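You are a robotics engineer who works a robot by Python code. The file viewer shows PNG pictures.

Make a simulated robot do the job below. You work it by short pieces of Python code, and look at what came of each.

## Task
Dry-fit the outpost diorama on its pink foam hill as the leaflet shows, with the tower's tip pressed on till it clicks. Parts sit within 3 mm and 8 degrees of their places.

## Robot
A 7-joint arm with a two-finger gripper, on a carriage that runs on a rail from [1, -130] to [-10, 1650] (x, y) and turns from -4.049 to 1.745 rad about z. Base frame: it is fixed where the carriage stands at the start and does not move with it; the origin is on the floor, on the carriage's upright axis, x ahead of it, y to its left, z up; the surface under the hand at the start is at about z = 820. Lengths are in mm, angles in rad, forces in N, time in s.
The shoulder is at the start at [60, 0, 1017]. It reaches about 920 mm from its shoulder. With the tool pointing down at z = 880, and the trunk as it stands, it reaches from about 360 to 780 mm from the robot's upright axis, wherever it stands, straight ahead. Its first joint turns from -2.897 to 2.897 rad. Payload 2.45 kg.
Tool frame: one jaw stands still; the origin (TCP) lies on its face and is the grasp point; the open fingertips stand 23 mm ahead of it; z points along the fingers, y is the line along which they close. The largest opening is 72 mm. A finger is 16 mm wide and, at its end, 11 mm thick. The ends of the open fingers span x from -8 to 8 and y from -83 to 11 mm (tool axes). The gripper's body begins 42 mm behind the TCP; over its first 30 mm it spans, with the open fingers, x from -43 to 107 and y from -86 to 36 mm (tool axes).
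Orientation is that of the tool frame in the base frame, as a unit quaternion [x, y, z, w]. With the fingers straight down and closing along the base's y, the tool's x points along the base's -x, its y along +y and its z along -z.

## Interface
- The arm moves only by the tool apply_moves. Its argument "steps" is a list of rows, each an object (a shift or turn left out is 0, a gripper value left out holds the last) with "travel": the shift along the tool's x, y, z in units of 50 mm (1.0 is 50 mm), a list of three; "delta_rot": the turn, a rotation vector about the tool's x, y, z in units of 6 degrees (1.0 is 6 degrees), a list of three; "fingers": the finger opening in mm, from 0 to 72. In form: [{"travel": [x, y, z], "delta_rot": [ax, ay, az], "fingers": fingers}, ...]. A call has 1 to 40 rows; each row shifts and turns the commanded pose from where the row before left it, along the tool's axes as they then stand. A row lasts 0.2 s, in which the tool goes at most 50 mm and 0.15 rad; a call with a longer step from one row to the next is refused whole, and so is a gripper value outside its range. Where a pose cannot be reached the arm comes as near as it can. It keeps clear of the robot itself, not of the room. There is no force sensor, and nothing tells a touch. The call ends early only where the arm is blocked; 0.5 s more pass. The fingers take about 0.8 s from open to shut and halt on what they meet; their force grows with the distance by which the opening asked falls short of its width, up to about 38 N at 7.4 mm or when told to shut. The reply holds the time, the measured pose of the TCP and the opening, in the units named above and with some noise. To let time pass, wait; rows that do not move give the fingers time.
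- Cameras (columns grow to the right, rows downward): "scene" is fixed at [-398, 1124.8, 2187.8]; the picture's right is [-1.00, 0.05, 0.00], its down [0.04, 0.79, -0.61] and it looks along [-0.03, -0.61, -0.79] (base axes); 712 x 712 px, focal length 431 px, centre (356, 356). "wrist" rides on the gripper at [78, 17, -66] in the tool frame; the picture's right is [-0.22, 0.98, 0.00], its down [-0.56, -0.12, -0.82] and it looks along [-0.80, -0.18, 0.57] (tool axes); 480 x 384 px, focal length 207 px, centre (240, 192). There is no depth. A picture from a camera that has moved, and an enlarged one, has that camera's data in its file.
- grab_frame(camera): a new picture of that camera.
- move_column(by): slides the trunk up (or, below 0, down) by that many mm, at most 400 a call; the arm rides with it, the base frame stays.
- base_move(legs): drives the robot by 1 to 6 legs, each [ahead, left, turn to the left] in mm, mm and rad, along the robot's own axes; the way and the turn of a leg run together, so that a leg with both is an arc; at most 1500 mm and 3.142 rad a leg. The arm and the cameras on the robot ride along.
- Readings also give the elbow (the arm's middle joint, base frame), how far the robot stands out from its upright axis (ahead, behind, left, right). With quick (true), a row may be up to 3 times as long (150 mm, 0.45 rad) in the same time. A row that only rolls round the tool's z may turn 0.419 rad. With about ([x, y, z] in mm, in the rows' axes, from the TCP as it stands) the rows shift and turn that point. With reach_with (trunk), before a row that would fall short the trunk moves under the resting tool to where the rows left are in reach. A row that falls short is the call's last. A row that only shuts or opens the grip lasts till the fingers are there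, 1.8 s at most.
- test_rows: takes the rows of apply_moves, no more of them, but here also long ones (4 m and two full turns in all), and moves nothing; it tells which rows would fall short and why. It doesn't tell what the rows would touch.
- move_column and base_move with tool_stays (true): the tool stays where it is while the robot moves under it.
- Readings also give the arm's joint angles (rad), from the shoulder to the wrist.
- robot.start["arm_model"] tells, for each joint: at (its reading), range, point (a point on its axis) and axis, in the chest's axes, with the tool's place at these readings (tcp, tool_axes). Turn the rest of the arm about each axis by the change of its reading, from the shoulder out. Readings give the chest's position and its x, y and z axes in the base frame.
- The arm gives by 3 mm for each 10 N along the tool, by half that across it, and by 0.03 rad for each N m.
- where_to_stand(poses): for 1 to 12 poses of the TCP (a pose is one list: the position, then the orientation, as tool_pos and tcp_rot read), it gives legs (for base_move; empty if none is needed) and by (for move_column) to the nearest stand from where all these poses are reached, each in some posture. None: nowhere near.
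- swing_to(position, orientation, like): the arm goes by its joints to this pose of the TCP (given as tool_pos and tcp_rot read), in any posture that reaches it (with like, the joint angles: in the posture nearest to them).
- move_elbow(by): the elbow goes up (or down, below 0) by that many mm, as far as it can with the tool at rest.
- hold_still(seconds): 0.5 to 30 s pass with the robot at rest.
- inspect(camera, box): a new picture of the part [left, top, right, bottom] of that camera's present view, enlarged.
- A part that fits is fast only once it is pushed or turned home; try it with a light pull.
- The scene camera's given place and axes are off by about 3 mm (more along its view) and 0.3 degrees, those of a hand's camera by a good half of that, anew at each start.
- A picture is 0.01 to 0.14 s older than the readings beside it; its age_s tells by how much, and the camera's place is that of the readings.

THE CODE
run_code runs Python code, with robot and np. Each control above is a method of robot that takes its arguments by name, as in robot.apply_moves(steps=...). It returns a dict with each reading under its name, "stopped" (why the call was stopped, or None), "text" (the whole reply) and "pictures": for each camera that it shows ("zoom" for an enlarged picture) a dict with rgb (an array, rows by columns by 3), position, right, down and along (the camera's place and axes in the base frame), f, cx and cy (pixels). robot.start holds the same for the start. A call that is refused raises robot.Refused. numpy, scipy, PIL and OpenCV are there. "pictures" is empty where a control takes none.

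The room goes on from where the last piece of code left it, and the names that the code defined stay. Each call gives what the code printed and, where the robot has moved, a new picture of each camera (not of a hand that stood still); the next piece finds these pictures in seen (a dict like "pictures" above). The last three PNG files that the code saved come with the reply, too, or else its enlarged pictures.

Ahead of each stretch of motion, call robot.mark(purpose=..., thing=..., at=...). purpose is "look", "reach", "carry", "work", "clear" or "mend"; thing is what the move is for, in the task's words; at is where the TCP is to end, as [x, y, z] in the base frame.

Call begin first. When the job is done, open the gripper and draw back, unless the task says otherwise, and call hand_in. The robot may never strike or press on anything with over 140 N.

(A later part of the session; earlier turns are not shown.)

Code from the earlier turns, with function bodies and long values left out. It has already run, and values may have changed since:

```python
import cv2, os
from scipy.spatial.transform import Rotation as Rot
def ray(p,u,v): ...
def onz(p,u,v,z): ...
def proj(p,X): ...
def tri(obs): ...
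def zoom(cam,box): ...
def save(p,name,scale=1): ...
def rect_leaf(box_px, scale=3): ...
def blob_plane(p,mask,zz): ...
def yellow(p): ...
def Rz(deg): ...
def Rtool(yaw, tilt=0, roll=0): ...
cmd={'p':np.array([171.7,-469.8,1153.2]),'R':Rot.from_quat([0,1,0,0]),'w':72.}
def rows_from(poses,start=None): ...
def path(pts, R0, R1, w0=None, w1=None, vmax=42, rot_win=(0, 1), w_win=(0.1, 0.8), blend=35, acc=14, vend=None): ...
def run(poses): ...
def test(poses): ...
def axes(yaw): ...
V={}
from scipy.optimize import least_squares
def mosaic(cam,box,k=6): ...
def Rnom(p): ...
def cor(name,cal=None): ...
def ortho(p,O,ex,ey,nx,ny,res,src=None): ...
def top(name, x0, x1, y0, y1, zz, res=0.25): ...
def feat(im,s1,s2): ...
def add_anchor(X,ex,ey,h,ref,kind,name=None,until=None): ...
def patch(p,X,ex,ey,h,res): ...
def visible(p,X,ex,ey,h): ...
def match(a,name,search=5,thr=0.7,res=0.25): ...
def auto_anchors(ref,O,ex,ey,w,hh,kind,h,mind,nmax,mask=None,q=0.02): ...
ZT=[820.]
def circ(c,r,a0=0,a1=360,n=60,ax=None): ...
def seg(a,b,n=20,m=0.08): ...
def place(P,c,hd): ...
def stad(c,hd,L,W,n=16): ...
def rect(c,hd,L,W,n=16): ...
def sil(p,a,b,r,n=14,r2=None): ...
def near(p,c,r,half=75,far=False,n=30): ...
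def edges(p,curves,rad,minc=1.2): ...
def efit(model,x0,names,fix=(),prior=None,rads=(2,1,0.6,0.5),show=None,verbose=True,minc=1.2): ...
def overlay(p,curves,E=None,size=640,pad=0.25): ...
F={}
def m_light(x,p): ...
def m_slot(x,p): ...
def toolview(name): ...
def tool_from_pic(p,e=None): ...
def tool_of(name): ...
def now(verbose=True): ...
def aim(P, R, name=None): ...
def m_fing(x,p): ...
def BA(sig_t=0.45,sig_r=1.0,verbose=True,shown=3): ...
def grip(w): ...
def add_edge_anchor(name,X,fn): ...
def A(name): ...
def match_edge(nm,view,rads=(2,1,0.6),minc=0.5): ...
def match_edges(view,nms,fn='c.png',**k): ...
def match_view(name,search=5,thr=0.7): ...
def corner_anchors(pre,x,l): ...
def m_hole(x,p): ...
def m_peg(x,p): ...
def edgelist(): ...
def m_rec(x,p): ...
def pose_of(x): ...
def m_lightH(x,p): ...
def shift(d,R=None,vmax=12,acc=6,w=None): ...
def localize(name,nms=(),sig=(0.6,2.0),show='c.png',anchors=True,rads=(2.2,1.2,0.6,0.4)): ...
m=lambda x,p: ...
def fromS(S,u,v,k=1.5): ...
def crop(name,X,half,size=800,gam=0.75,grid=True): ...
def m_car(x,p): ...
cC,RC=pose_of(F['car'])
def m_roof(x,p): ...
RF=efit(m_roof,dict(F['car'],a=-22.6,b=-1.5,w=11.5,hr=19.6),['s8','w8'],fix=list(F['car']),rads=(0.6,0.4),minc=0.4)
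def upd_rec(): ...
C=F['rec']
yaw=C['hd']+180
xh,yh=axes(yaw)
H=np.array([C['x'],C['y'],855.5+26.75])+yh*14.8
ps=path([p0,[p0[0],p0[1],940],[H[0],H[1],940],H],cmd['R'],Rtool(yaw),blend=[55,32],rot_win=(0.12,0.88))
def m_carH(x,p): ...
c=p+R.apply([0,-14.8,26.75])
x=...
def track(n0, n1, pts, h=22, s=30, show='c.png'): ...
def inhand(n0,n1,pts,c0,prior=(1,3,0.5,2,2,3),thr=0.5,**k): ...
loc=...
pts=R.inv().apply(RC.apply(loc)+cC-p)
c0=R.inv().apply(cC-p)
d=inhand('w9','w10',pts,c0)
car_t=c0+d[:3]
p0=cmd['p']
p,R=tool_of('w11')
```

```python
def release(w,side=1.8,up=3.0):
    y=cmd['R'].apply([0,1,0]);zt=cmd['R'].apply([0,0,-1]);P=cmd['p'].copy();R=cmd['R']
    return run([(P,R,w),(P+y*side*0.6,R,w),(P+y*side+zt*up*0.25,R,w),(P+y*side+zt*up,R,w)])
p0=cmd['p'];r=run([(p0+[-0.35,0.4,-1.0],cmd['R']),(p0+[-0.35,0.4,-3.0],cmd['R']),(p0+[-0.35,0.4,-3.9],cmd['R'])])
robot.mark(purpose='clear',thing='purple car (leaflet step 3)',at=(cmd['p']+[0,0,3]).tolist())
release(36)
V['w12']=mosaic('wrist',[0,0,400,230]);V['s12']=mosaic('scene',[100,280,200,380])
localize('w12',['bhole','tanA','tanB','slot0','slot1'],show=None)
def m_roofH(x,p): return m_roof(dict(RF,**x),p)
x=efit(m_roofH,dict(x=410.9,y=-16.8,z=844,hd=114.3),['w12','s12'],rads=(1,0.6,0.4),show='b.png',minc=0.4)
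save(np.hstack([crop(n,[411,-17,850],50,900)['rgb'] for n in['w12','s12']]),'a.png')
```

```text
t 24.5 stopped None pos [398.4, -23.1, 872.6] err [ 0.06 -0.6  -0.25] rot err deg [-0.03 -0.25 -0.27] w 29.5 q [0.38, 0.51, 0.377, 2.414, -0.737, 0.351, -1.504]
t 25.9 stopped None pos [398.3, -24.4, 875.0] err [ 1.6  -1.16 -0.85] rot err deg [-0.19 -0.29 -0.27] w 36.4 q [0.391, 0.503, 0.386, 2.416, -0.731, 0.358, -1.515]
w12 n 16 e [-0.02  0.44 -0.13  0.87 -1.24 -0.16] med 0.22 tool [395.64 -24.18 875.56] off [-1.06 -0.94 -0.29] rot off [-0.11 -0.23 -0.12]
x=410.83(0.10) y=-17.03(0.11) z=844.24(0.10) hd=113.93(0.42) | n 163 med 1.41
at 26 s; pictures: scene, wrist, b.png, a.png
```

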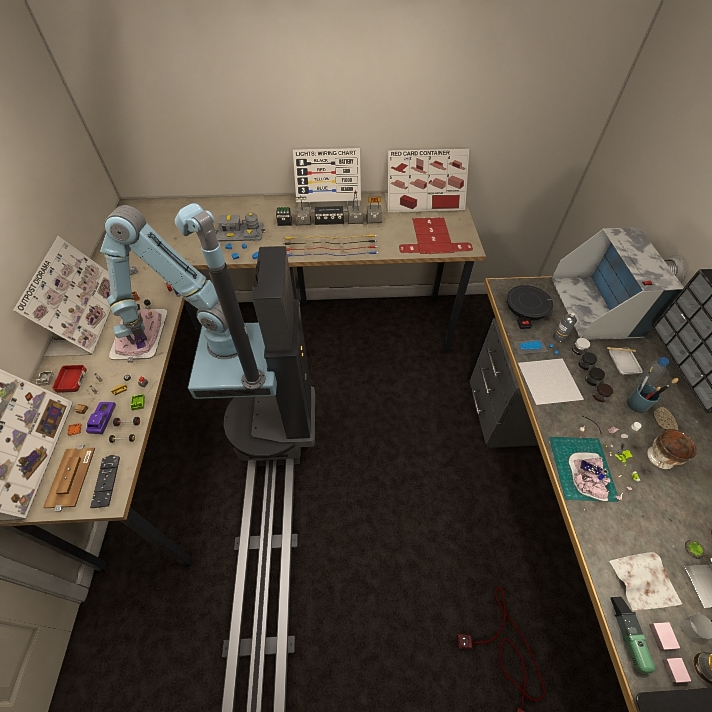

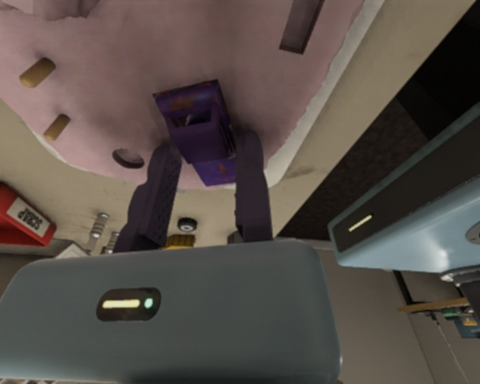

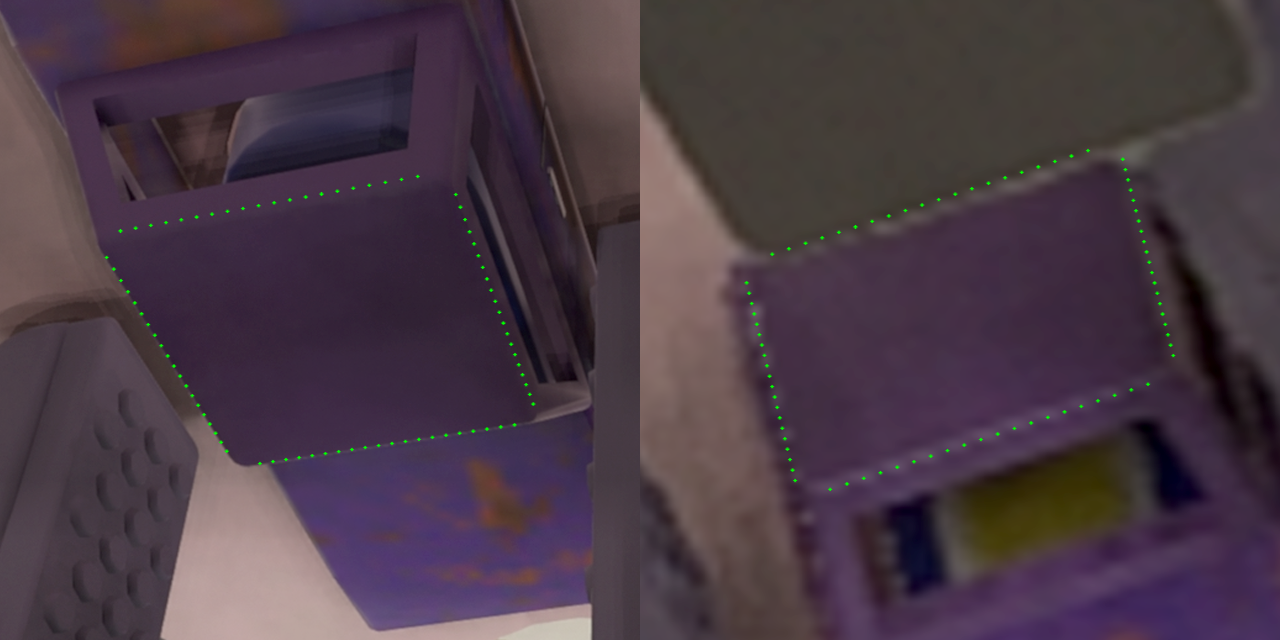

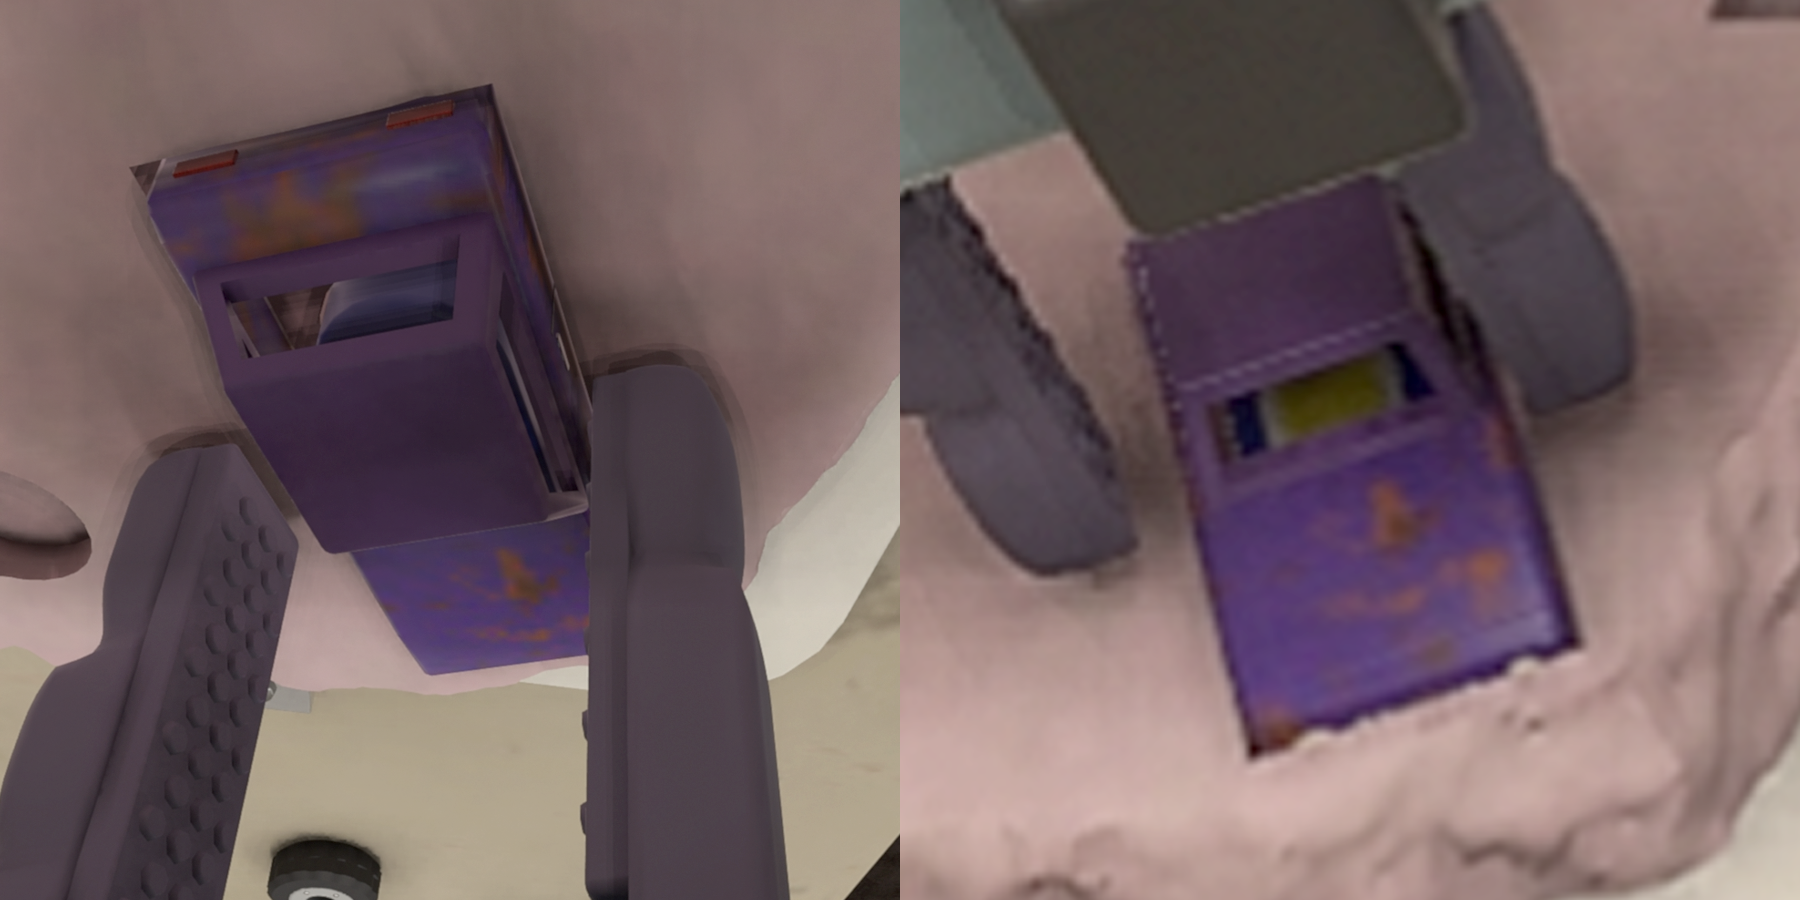

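```python
def m_tower(x,p):
    c=np.array([x['x'],x['y'],x['z']]);up=np.array([0,0,1.])
    o=sil(p,c+up*14,c+up*(52 if p['name'] in('s0','w0') else 40),x['r'],20)+[near(p,c+up*x['h1'],x['r'],70),near(p,c+up*0.5,x['r']-0.3,60)]
    if p['name'] in('s0','w0'): o+=[near(p,c+up*x['h2'],x['r'],70),near(p,c+up*x['hs'],x['rs'],70),near(p,c+up*x['ht'],x['rn'],70),near(p,c+up*x['ht'],x['rn'],60,far=True)]
    return o
F['tower']=efit(m_tower,dict(x=324.5,y=-304,z=ZT[0],r=9.5,h1=10,h2=60,hs=71,rs=9.7,ht=77,rn=4.8),['s0','w0','w8'],fix=['z'],rads=(2,1.2,0.7,0.5),show='a.png')
save(np.hstack([crop(n,[324.5,-304,892],16,600)['rgb'] for n in['s0','w0']]+[crop('w8',[324.5,-304,830],16,600)['rgb']]),'b.png')
save(np.hstack([crop(n,[395,-388,836],22,450)['rgb'] for n in['s0','w0','w2','w9']]),'c.png')
```

```text
x=324.18(0.04) y=-303.71(0.03) r=9.68(0.03) h1=13.35(0.08) h2=59.52(0.11) hs=70.82(0.30) rs=9.80(0.20) ht=78.03(0.08) rn=4.42(0.04) | n 521 med 0.79
at 26 s; pictures: a.png, b.png, c.png
```

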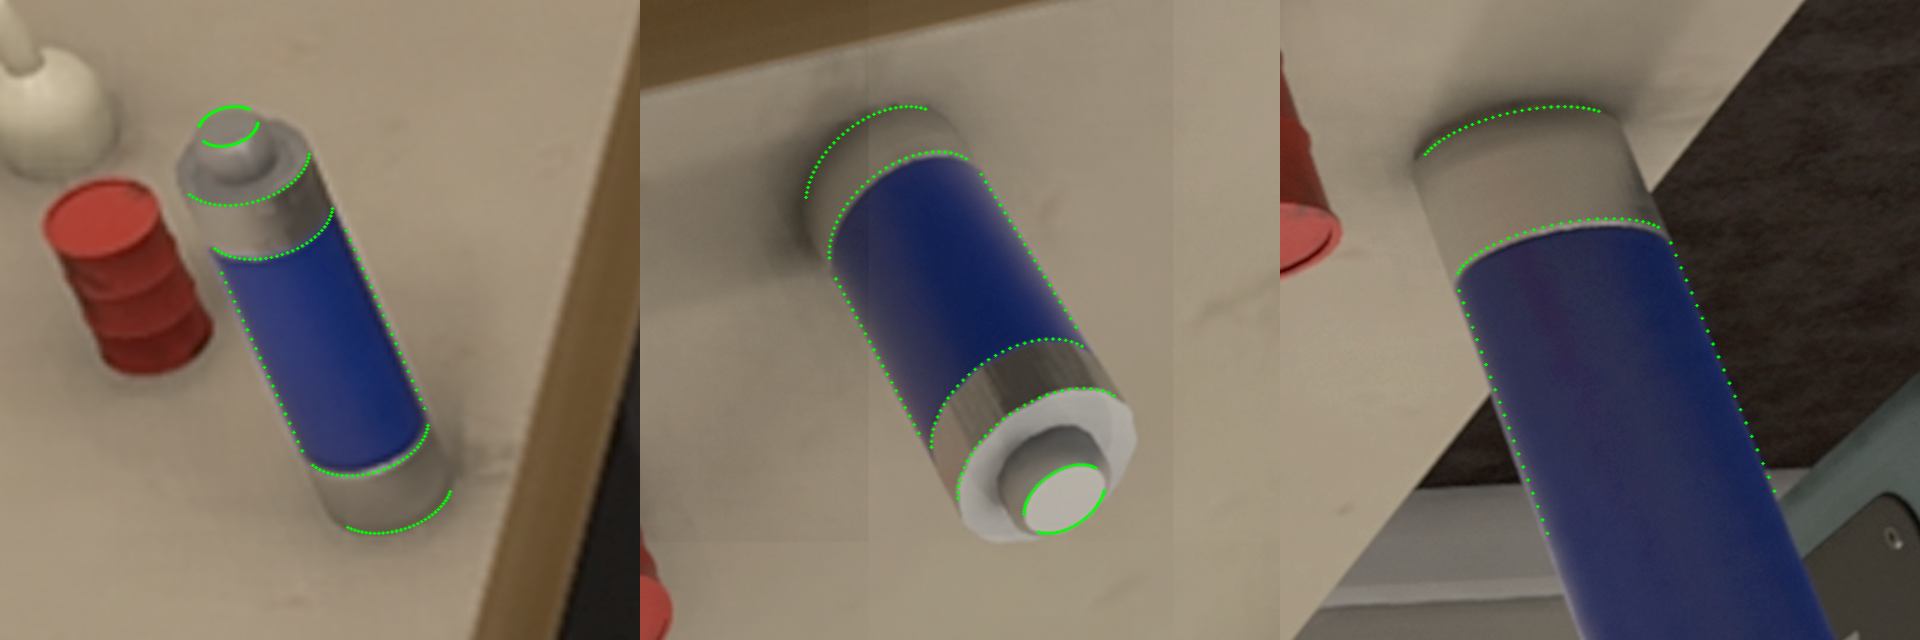

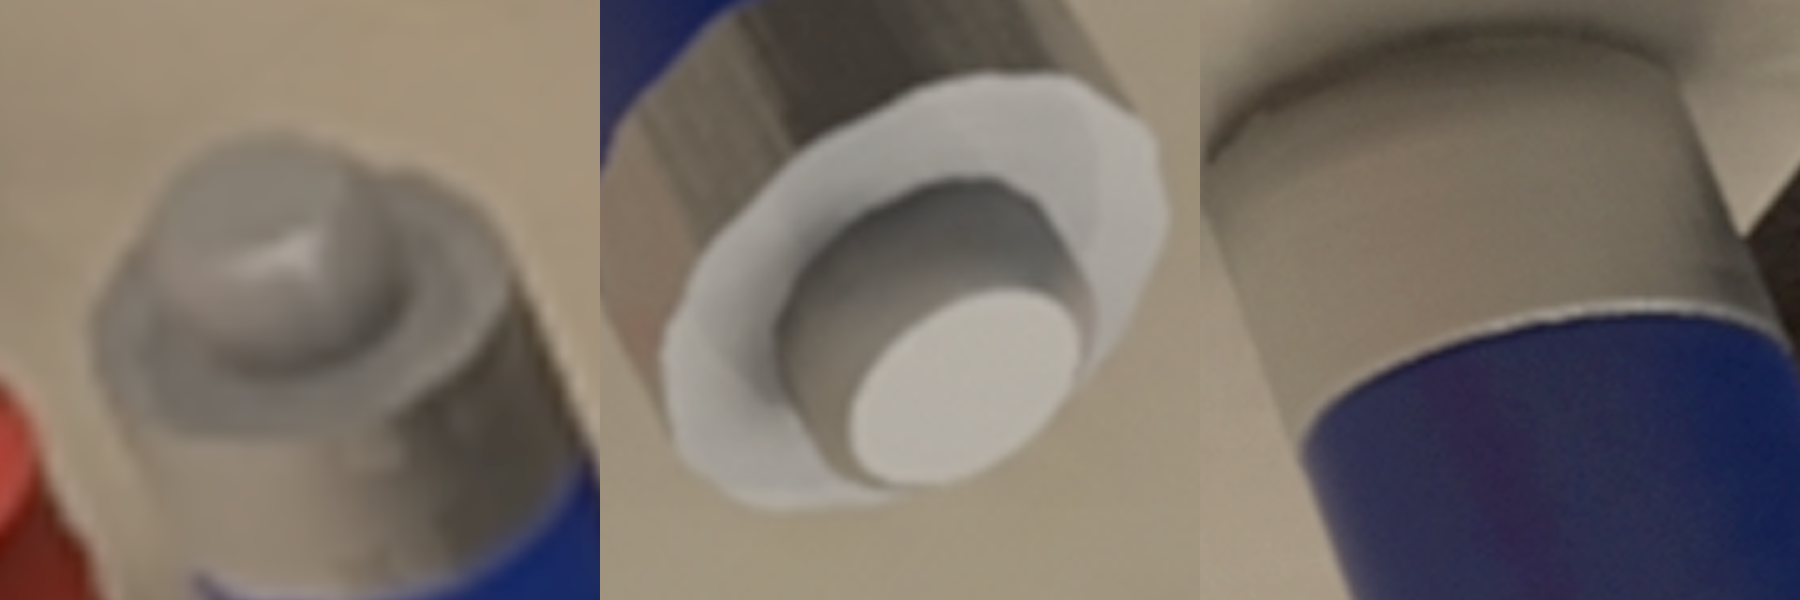

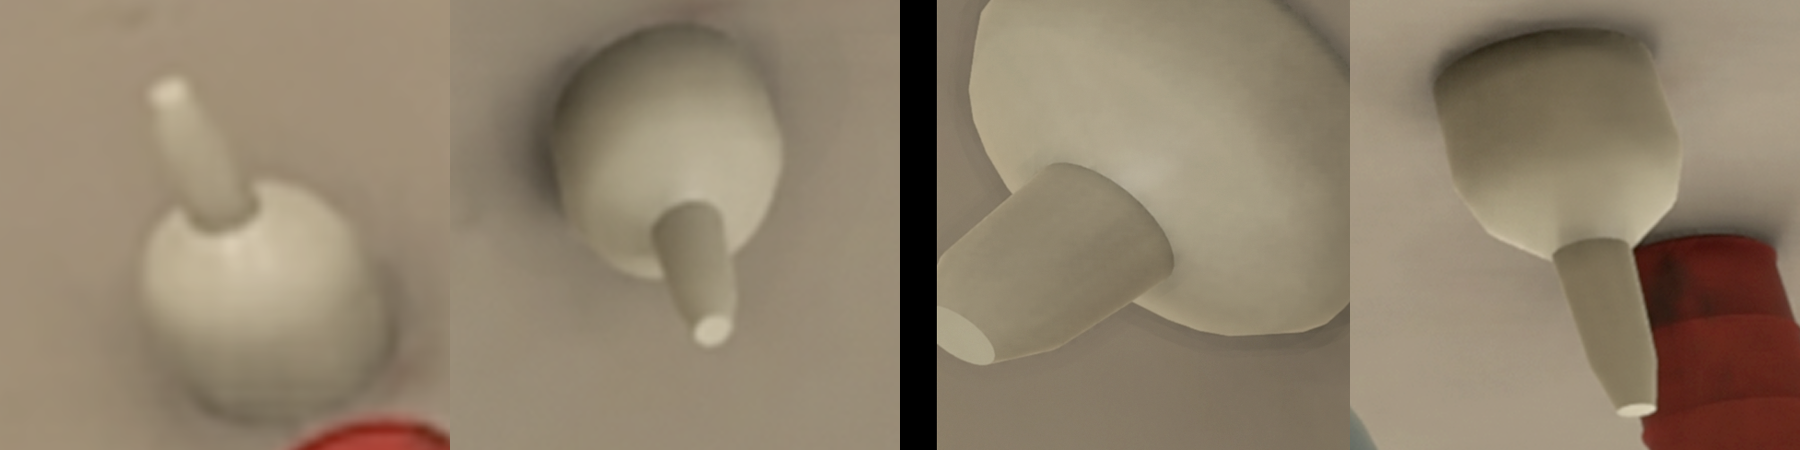

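```python
yaw=260;xh,yh=axes(yaw);T=F['tower']
H=np.array([T['x'],T['y'],934])+yh*12.2
robot.mark(purpose='reach',thing="tower (leaflet step 4)",at=[H[0],H[1],889])
p0=cmd['p']
ps=path([p0,[p0[0],p0[1],950],[H[0],H[1],950],H],cmd['R'],Rtool(yaw),w1=32,blend=[55,16],rot_win=(0.15,0.9),w_win=(0.25,1))
print(len(ps));test(ps+[(H-[0,0,45],Rtool(yaw))]);r=run(ps)
V['w13']=mosaic('wrist',[0,0,480,260]);save(V['w13'],'a.png',0.6)
localize('w13')
```

```text
12
every row is in reach
t 28.6 stopped None pos [312.7, -302.8, 932.9] err [ 0.54 -1.21 -1.1 ] rot err deg [ 0.16 -0.01  0.02] w 32.3 q [1.197, 0.438, 0.396, 2.197, -0.476, 0.651, -2.135]
w13 n 30 e [ 0.44 -0.35  0.79  0.53  0.62 -0.85] med 0.55 tool [ 312.2  -302.86  933.03] off [ 0.03 -1.26 -0.97] rot off [0.11 0.01 0.01]
at 29 s; pictures: scene, wrist, a.png
```

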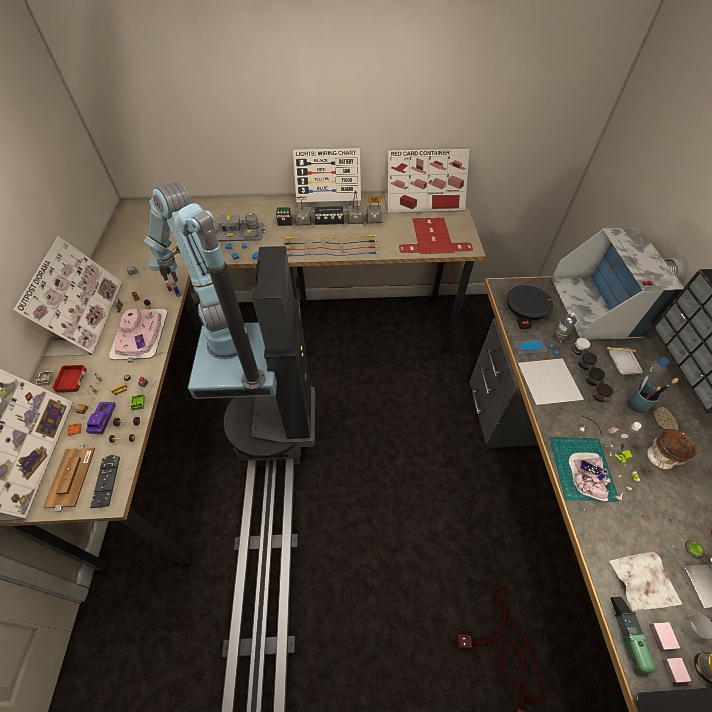

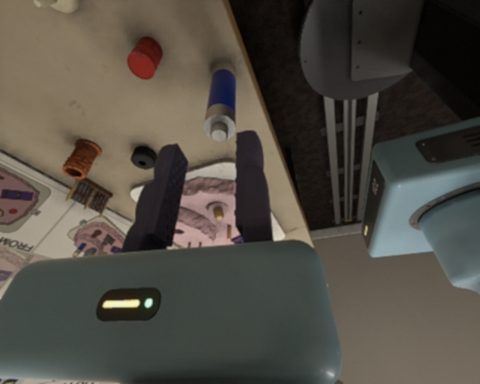

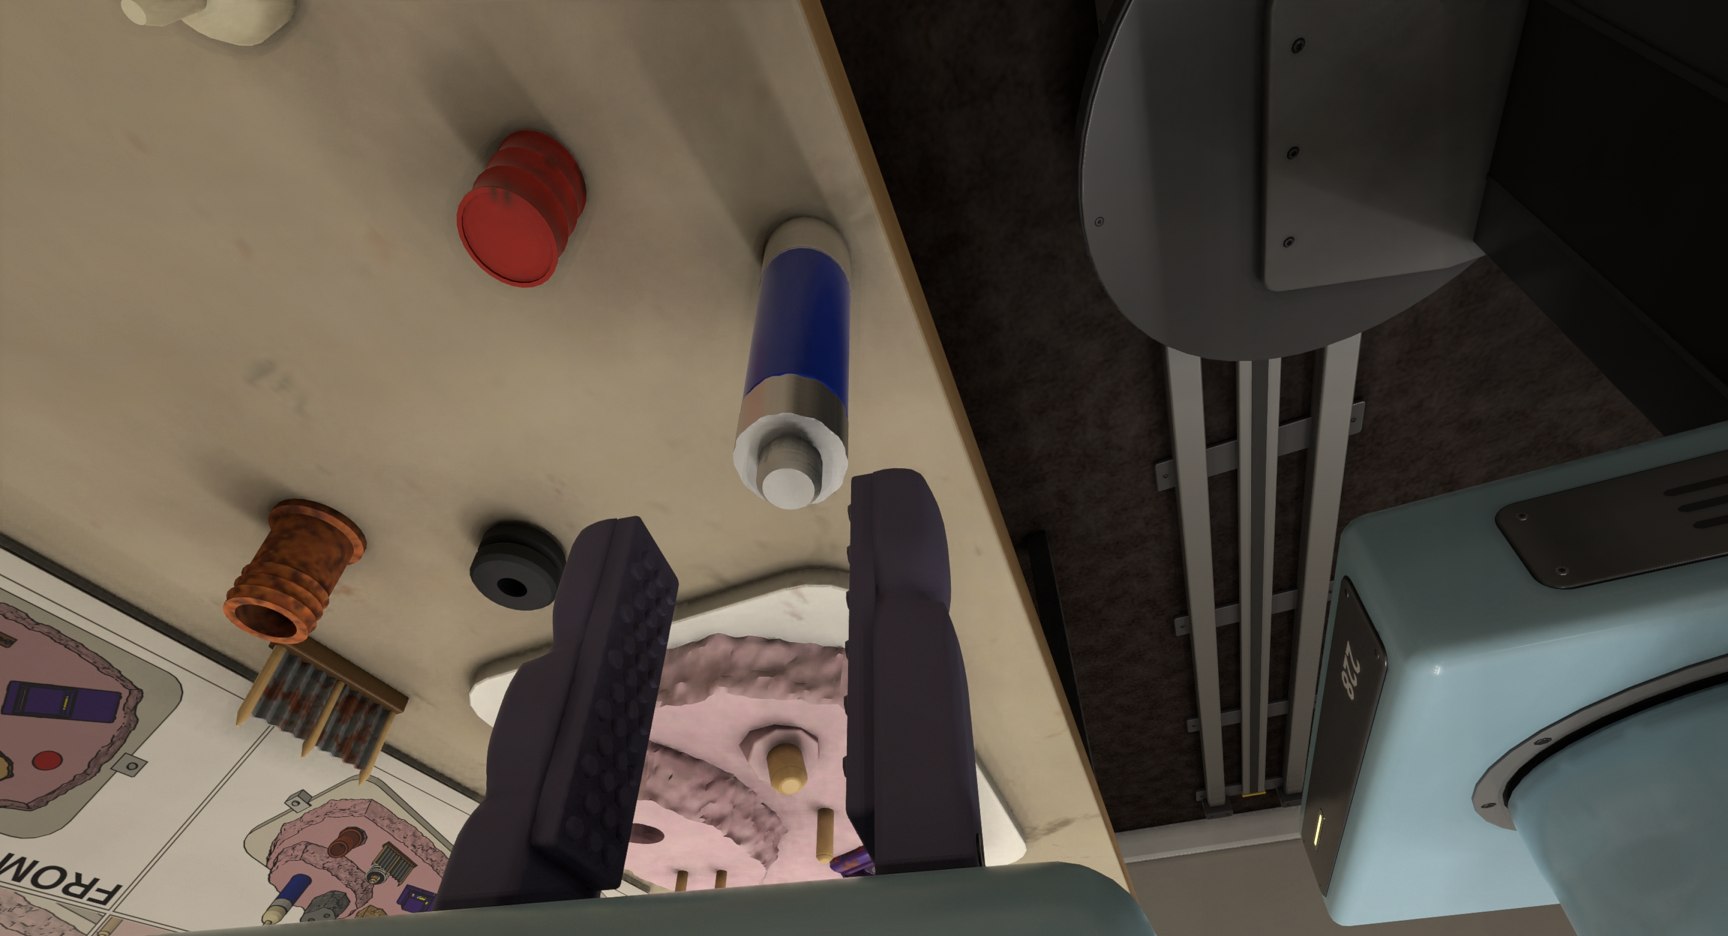

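```python
BA(sig_t=0.6,sig_r=1.5)
def ax_of(x): return Rot.from_rotvec(np.radians([x.get('rx',0),x.get('ry',0),0])).apply([0,0,1.])
def nearax(p,c,r,ax,half=70,far=False,n=30):
    v=np.cross([0,0,1],ax);s=np.linalg.norm(v);Q=Rot.from_rotvec(v/s*np.arctan2(s,ax[2])) if s>1e-9 else Rot.identity()
    d=Q.inv().apply(p['position']-c);a=np.degrees(np.arctan2(d[1],d[0]))+(180 if far else 0);return Q.apply(circ([0,0,0],r,a-half,a+half,n))+c
def m_tower(x,p):
    c=np.array([x['x'],x['y'],x['z']]);up=ax_of(x)
    o=sil(p,c+up*15,c+up*(54 if p['name']!='w8' else 40),x['r'],20)+[nearax(p,c+up*x['h1'],x['r'],up)]
    if p['name']!='w8': o+=[nearax(p,c+up*x['h2'],x['rs'],up),nearax(p,c+up*x['hs'],x['rs'],up),nearax(p,c+up*x['ht'],x['rn'],up,80),nearax(p,c+up*x['ht'],x['rn'],up,80,far=True),nearax(p,c+up*x['hs'],x['rb'],up,60)]
    return o
F['tower']=efit(m_tower,dict(F['tower'],z=ZT[0],h1=13.8,rb=5.6),['s0','w0','w13'],fix=['z'],rads=(0.8,0.5,0.4),show='a.png')
T=F['tower'];G=np.array([T['x'],T['y'],889.3])+yh*(9.8+1.7)
P,R=aim(G,Rtool(yaw),'w13');print(G,P)
r=run(path([cmd['p'],P+[0,0,33],P],cmd['R'],R,vmax=20,acc=8,blend=6))
V['w14']=mosaic('wrist',[0,0,330,260]);save(V['w14'],'b.png',0.6)
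localize('w14')
p,R=tool_of('w14');print(R.inv().apply([T['x'],T['y'],ZT[0]+60]-p))
```

```text
cost 517 n 1792 scene [ 0.32 -2.03 -1.66 -0.25  2.26 -3.34] wrist [ 1.39  0.03 -0.6  -0.32 -0.28 -0.5 ] zt 821.17
  w11 19 med px 0.12 p90 0.35 [-0.02 -0.68  0.2  -0.83  0.16  0.42]
  w12 16 med px 0.15 p90 0.43 [-0.06  0.58 -0.17  0.75 -1.29  0.03]
  w13 30 med px 0.28 p90 0.92 [ 0.14 -0.2   0.68  0.4   0.28 -0.7 ]
x=324.26(0.04) y=-303.60(0.03) r=9.70(0.03) h1=14.24(0.11) h2=59.61(0.17) hs=70.67(0.16) rs=9.88(0.10) ht=77.74(0.07) rn=4.43(0.03) rb=5.41(0.11) | n 664 med 0.53
[ 312.94 -301.61  889.3 ] [ 313.19 -300.49  890.38]
t 29.8 stopped None pos [314.1, -299.8, 890.9] err [0.91 0.69 0.52] rot err deg [0.28 0.13 0.04] w 32.3 q [1.133, 0.527, 0.328, 2.227, -0.513, 0.513, -2.025]
w14 n 11 e [-0.17 -0.74  0.53 -0.82 -0.51 -0.37] med 0.27 tool [ 312.95 -300.14  890.08] off [-0.24  0.35 -0.31] rot off [ 0.13 -0.03  0.02]
[  1.45 -11.74   8.91]
at 30 s; pictures: scene, wrist, a.png, b.png
```

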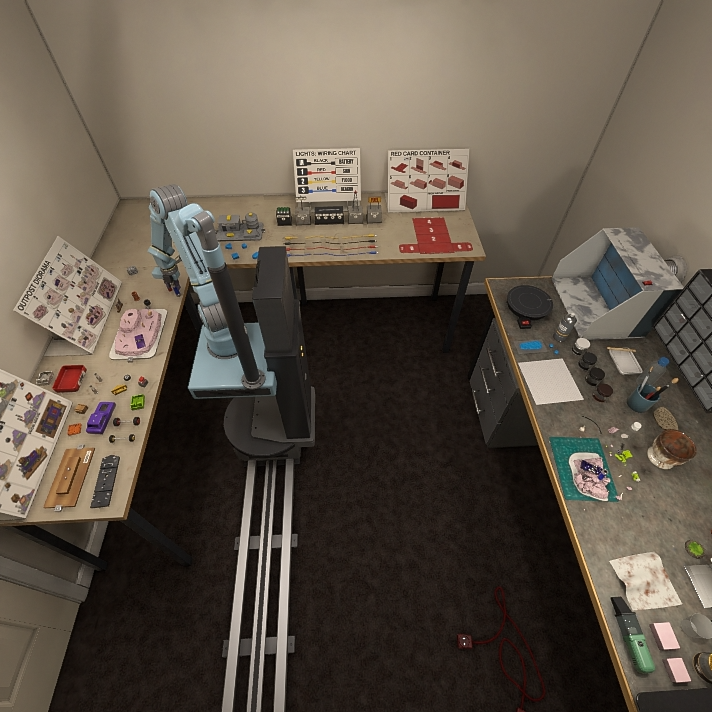

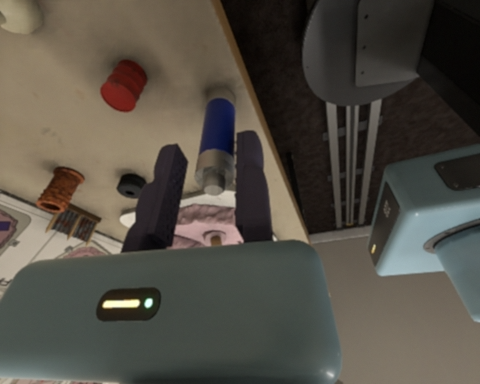

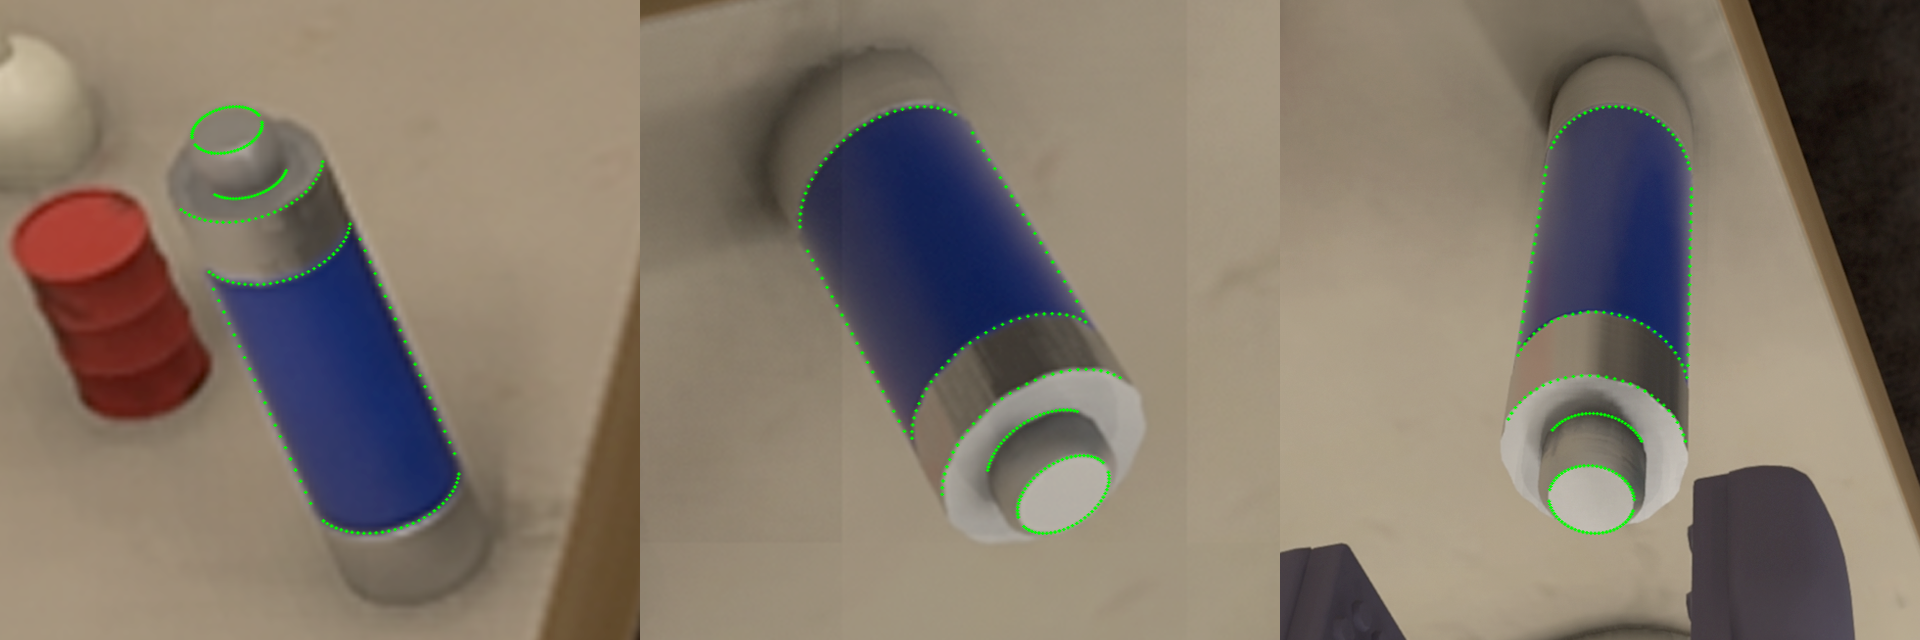

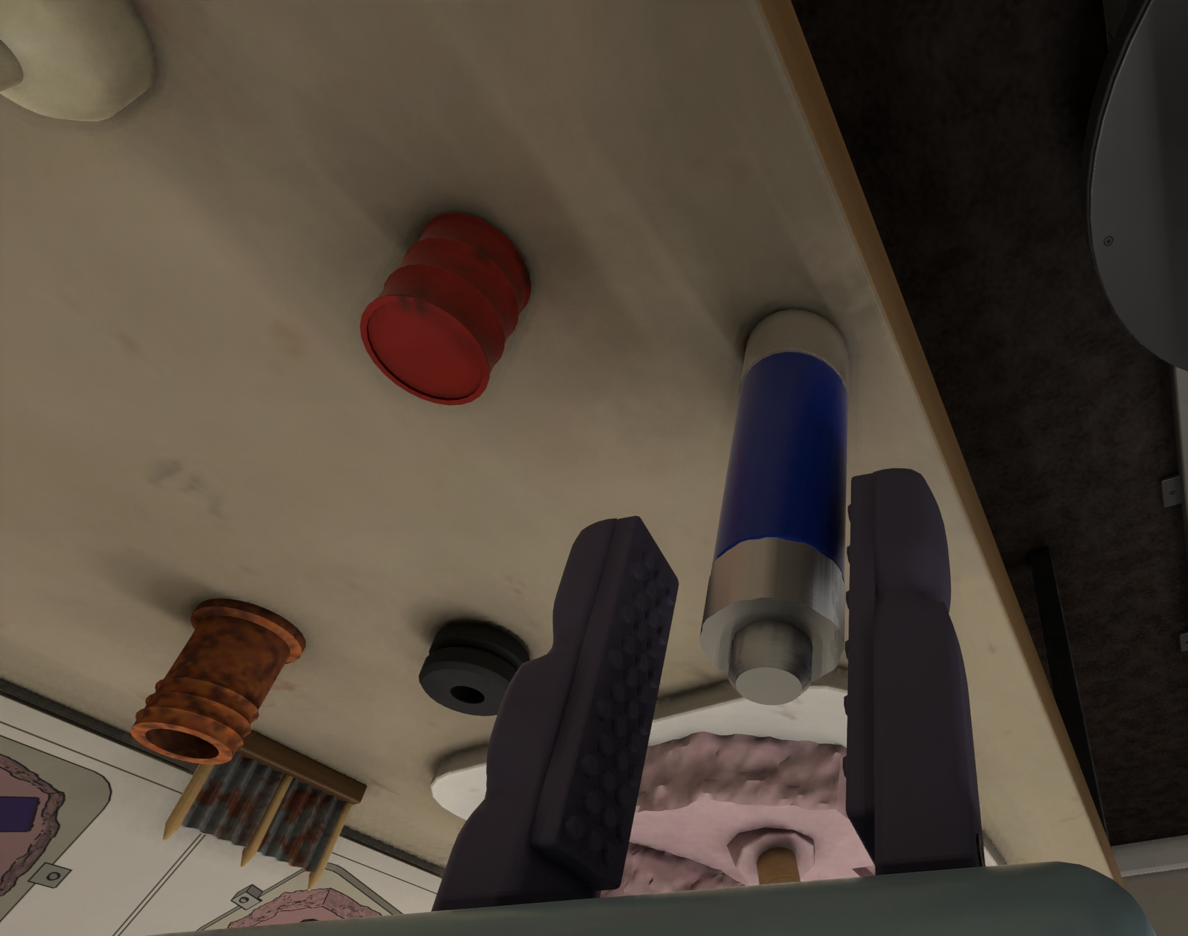

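```python
P=cmd['p']+cmd['R'].apply([1.0,-1.2,0])
r=run([(P,cmd['R'],23),(P,cmd['R'],23)]);grip(15.5)
robot.mark(purpose='carry',thing="tower (leaflet step 4)",at=[466,-146.5,918])
hole=A('thole')['X'].copy();print(hole)
H=np.array([hole[0],hole[1],872+7+68.9])+yh*9.6-xh*0.4
p0=cmd['p']
ps=path([p0,[p0[0],p0[1],970],[H[0],H[1],970],H],cmd['R'],Rtool(yaw),blend=[50,20])
print(len(ps));r=run(ps)
V['w15']=mosaic('wrist',[60,0,420,240]);V['s15']=mosaic('scene',[95,260,195,360])
save(V['w15'],'a.png',0.7);save(V['s15'],'b.png',1.6)
```

```text
t 30.6 stopped None pos [315.2, -300.8, 889.9] err [ 1.    0.88 -0.48] rot err deg [-0.15 -0.07  0.04] w 23.4 q [1.126, 0.527, 0.323, 2.224, -0.518, 0.51, -2.018]
grip 18.9 None t 31.3
[ 475.55 -148.08  871.97]
11
t 33.8 stopped None pos [467.6, -145.6, 946.9] err [ 1.43  0.42 -1.  ] rot err deg [-0.25 -0.06  0.02] w 18.9 q [0.684, 0.478, 0.438, 2.065, -0.527, 0.773, -1.628]
at 34 s; pictures: scene, wrist, a.png, b.png
```

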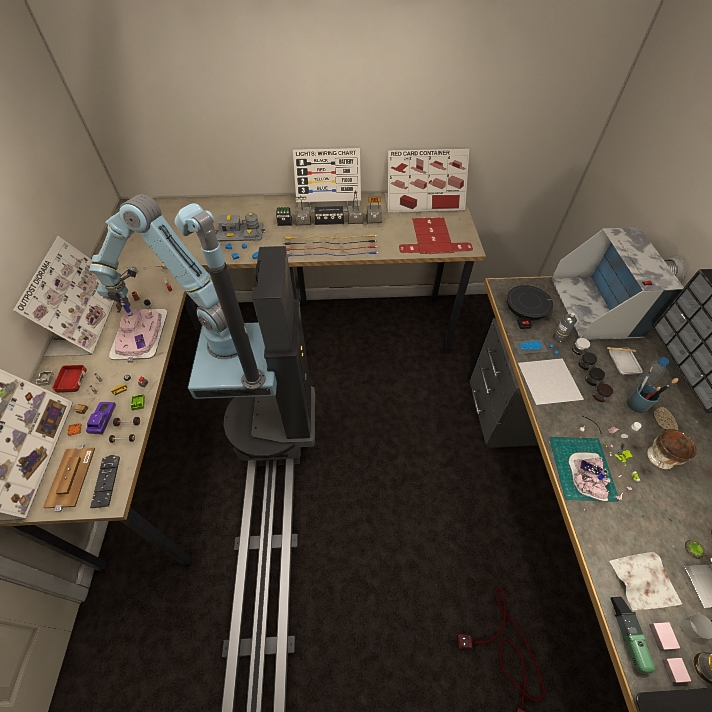

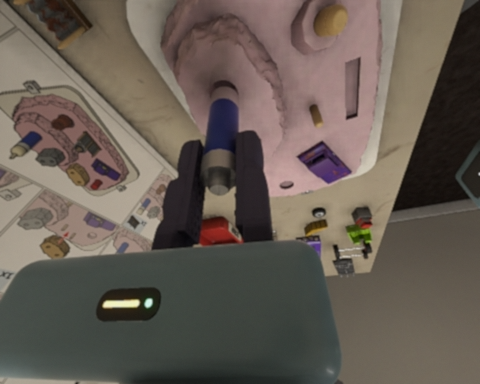

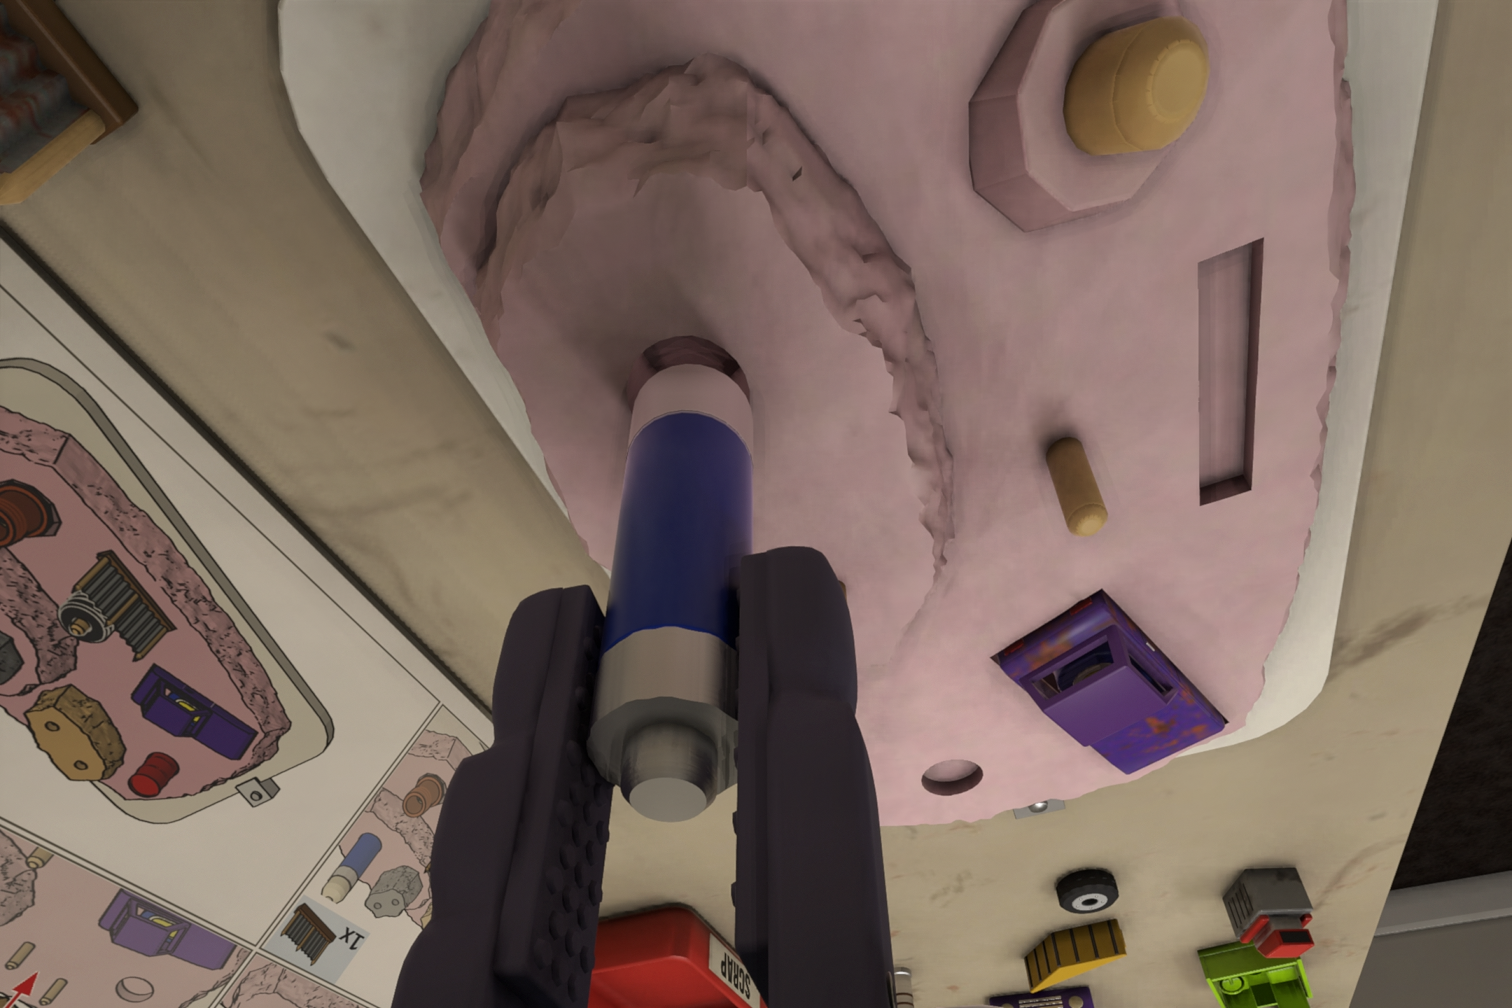

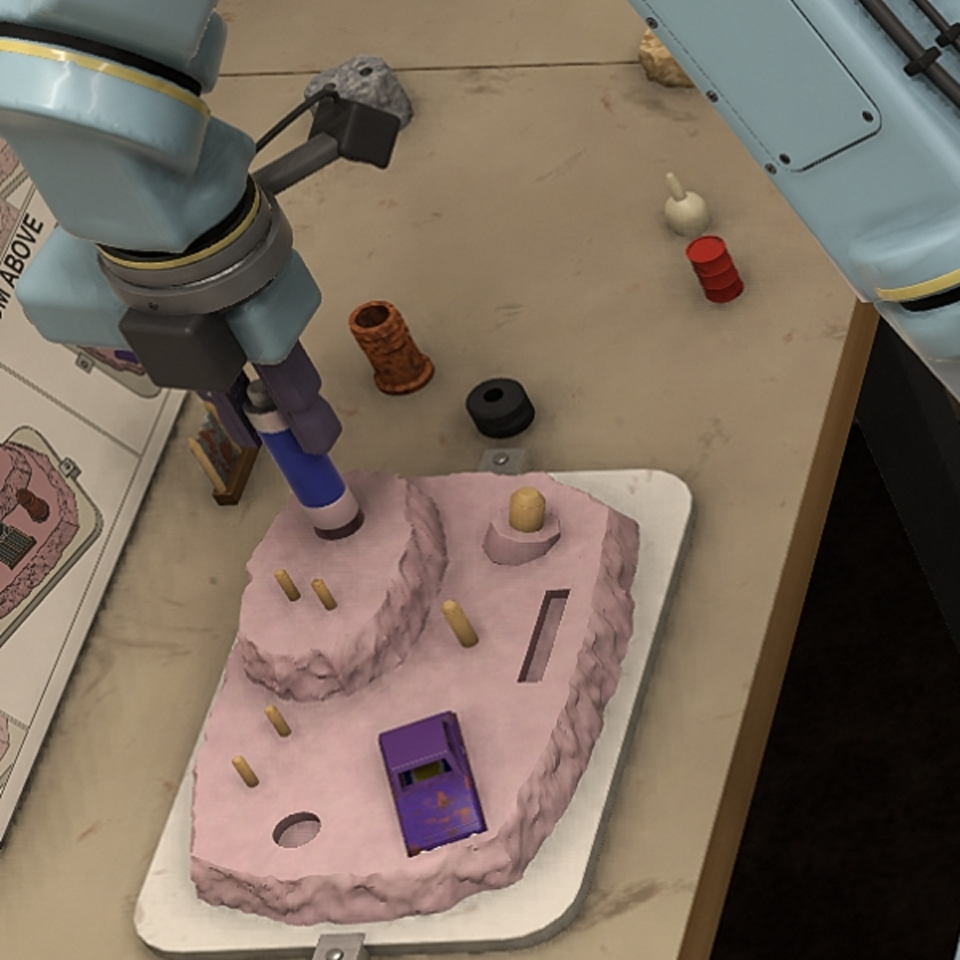

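```python
V['w15']=mosaic('wrist',[0,0,480,300])
localize('w15',['slot0','slot1','slot2','slot3','tpeg','bhole'])
def m_towerH(x,p):
    x=dict(T,**x);c=np.array([x['x'],x['y'],x['z']]);up=ax_of(x)
    o=sil(p,c+up*15,c+up*36,x['r'],20)+[nearax(p,c+up*x['h1'],x['r'],up),nearax(p,c+up*x['h2'],x['rs'],up,45)]
    if p['cam']=='wrist': o+=[nearax(p,c+up*x['hs'],x['rs'],up,45),nearax(p,c+up*x['ht'],x['rn'],up,80),nearax(p,c+up*x['ht'],x['rn'],up,80,far=True)]
    return o
p,R=tool_of('w15');c=p+R.apply([0.4,-9.5,68.9]);print(c)
x=efit(m_towerH,dict(x=c[0],y=c[1],z=c[2],rx=0,ry=0),['w15','s15'],prior={'rx':2,'ry':2},rads=(1.2,0.7,0.4),show='b.png')
tw_t=R.inv().apply(pose_of(x)[0]-p);tw_ax=R.inv().apply(ax_of(x));print(tw_t,tw_ax*57.3,'hole',A('thole')['X'])
y=efit(lambda x,p:[near(p,np.array([x['x'],x['y'],872.]),10.27,55)],dict(x=hole[0],y=hole[1]),['w15','s15'],rads=(0.7,0.4),show='a.png')
```

```text
w15 n 40 e [-0.23 -0.46  0.37 -1.09  0.93 -0.62] med 0.46 tool [ 465.43 -145.06  947.31] off [-0.74  0.97 -0.59] rot off [-0.24  0.08  0.03]
[ 474.61 -147.39  878.41]
x=474.79(0.06) y=-147.45(0.07) z=878.17(0.07) rx=-0.13(0.08) ry=-0.28(0.07) | n 291 med 0.43
[ 0.43 -9.69 69.14] [  0.17   0.34 -57.3 ] hole [ 475.55 -148.08  871.97]
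x=475.52(0.07) y=-148.26(0.06) | n 62 med 0.21
at 34 s; pictures: c.png, b.png, a.png
```

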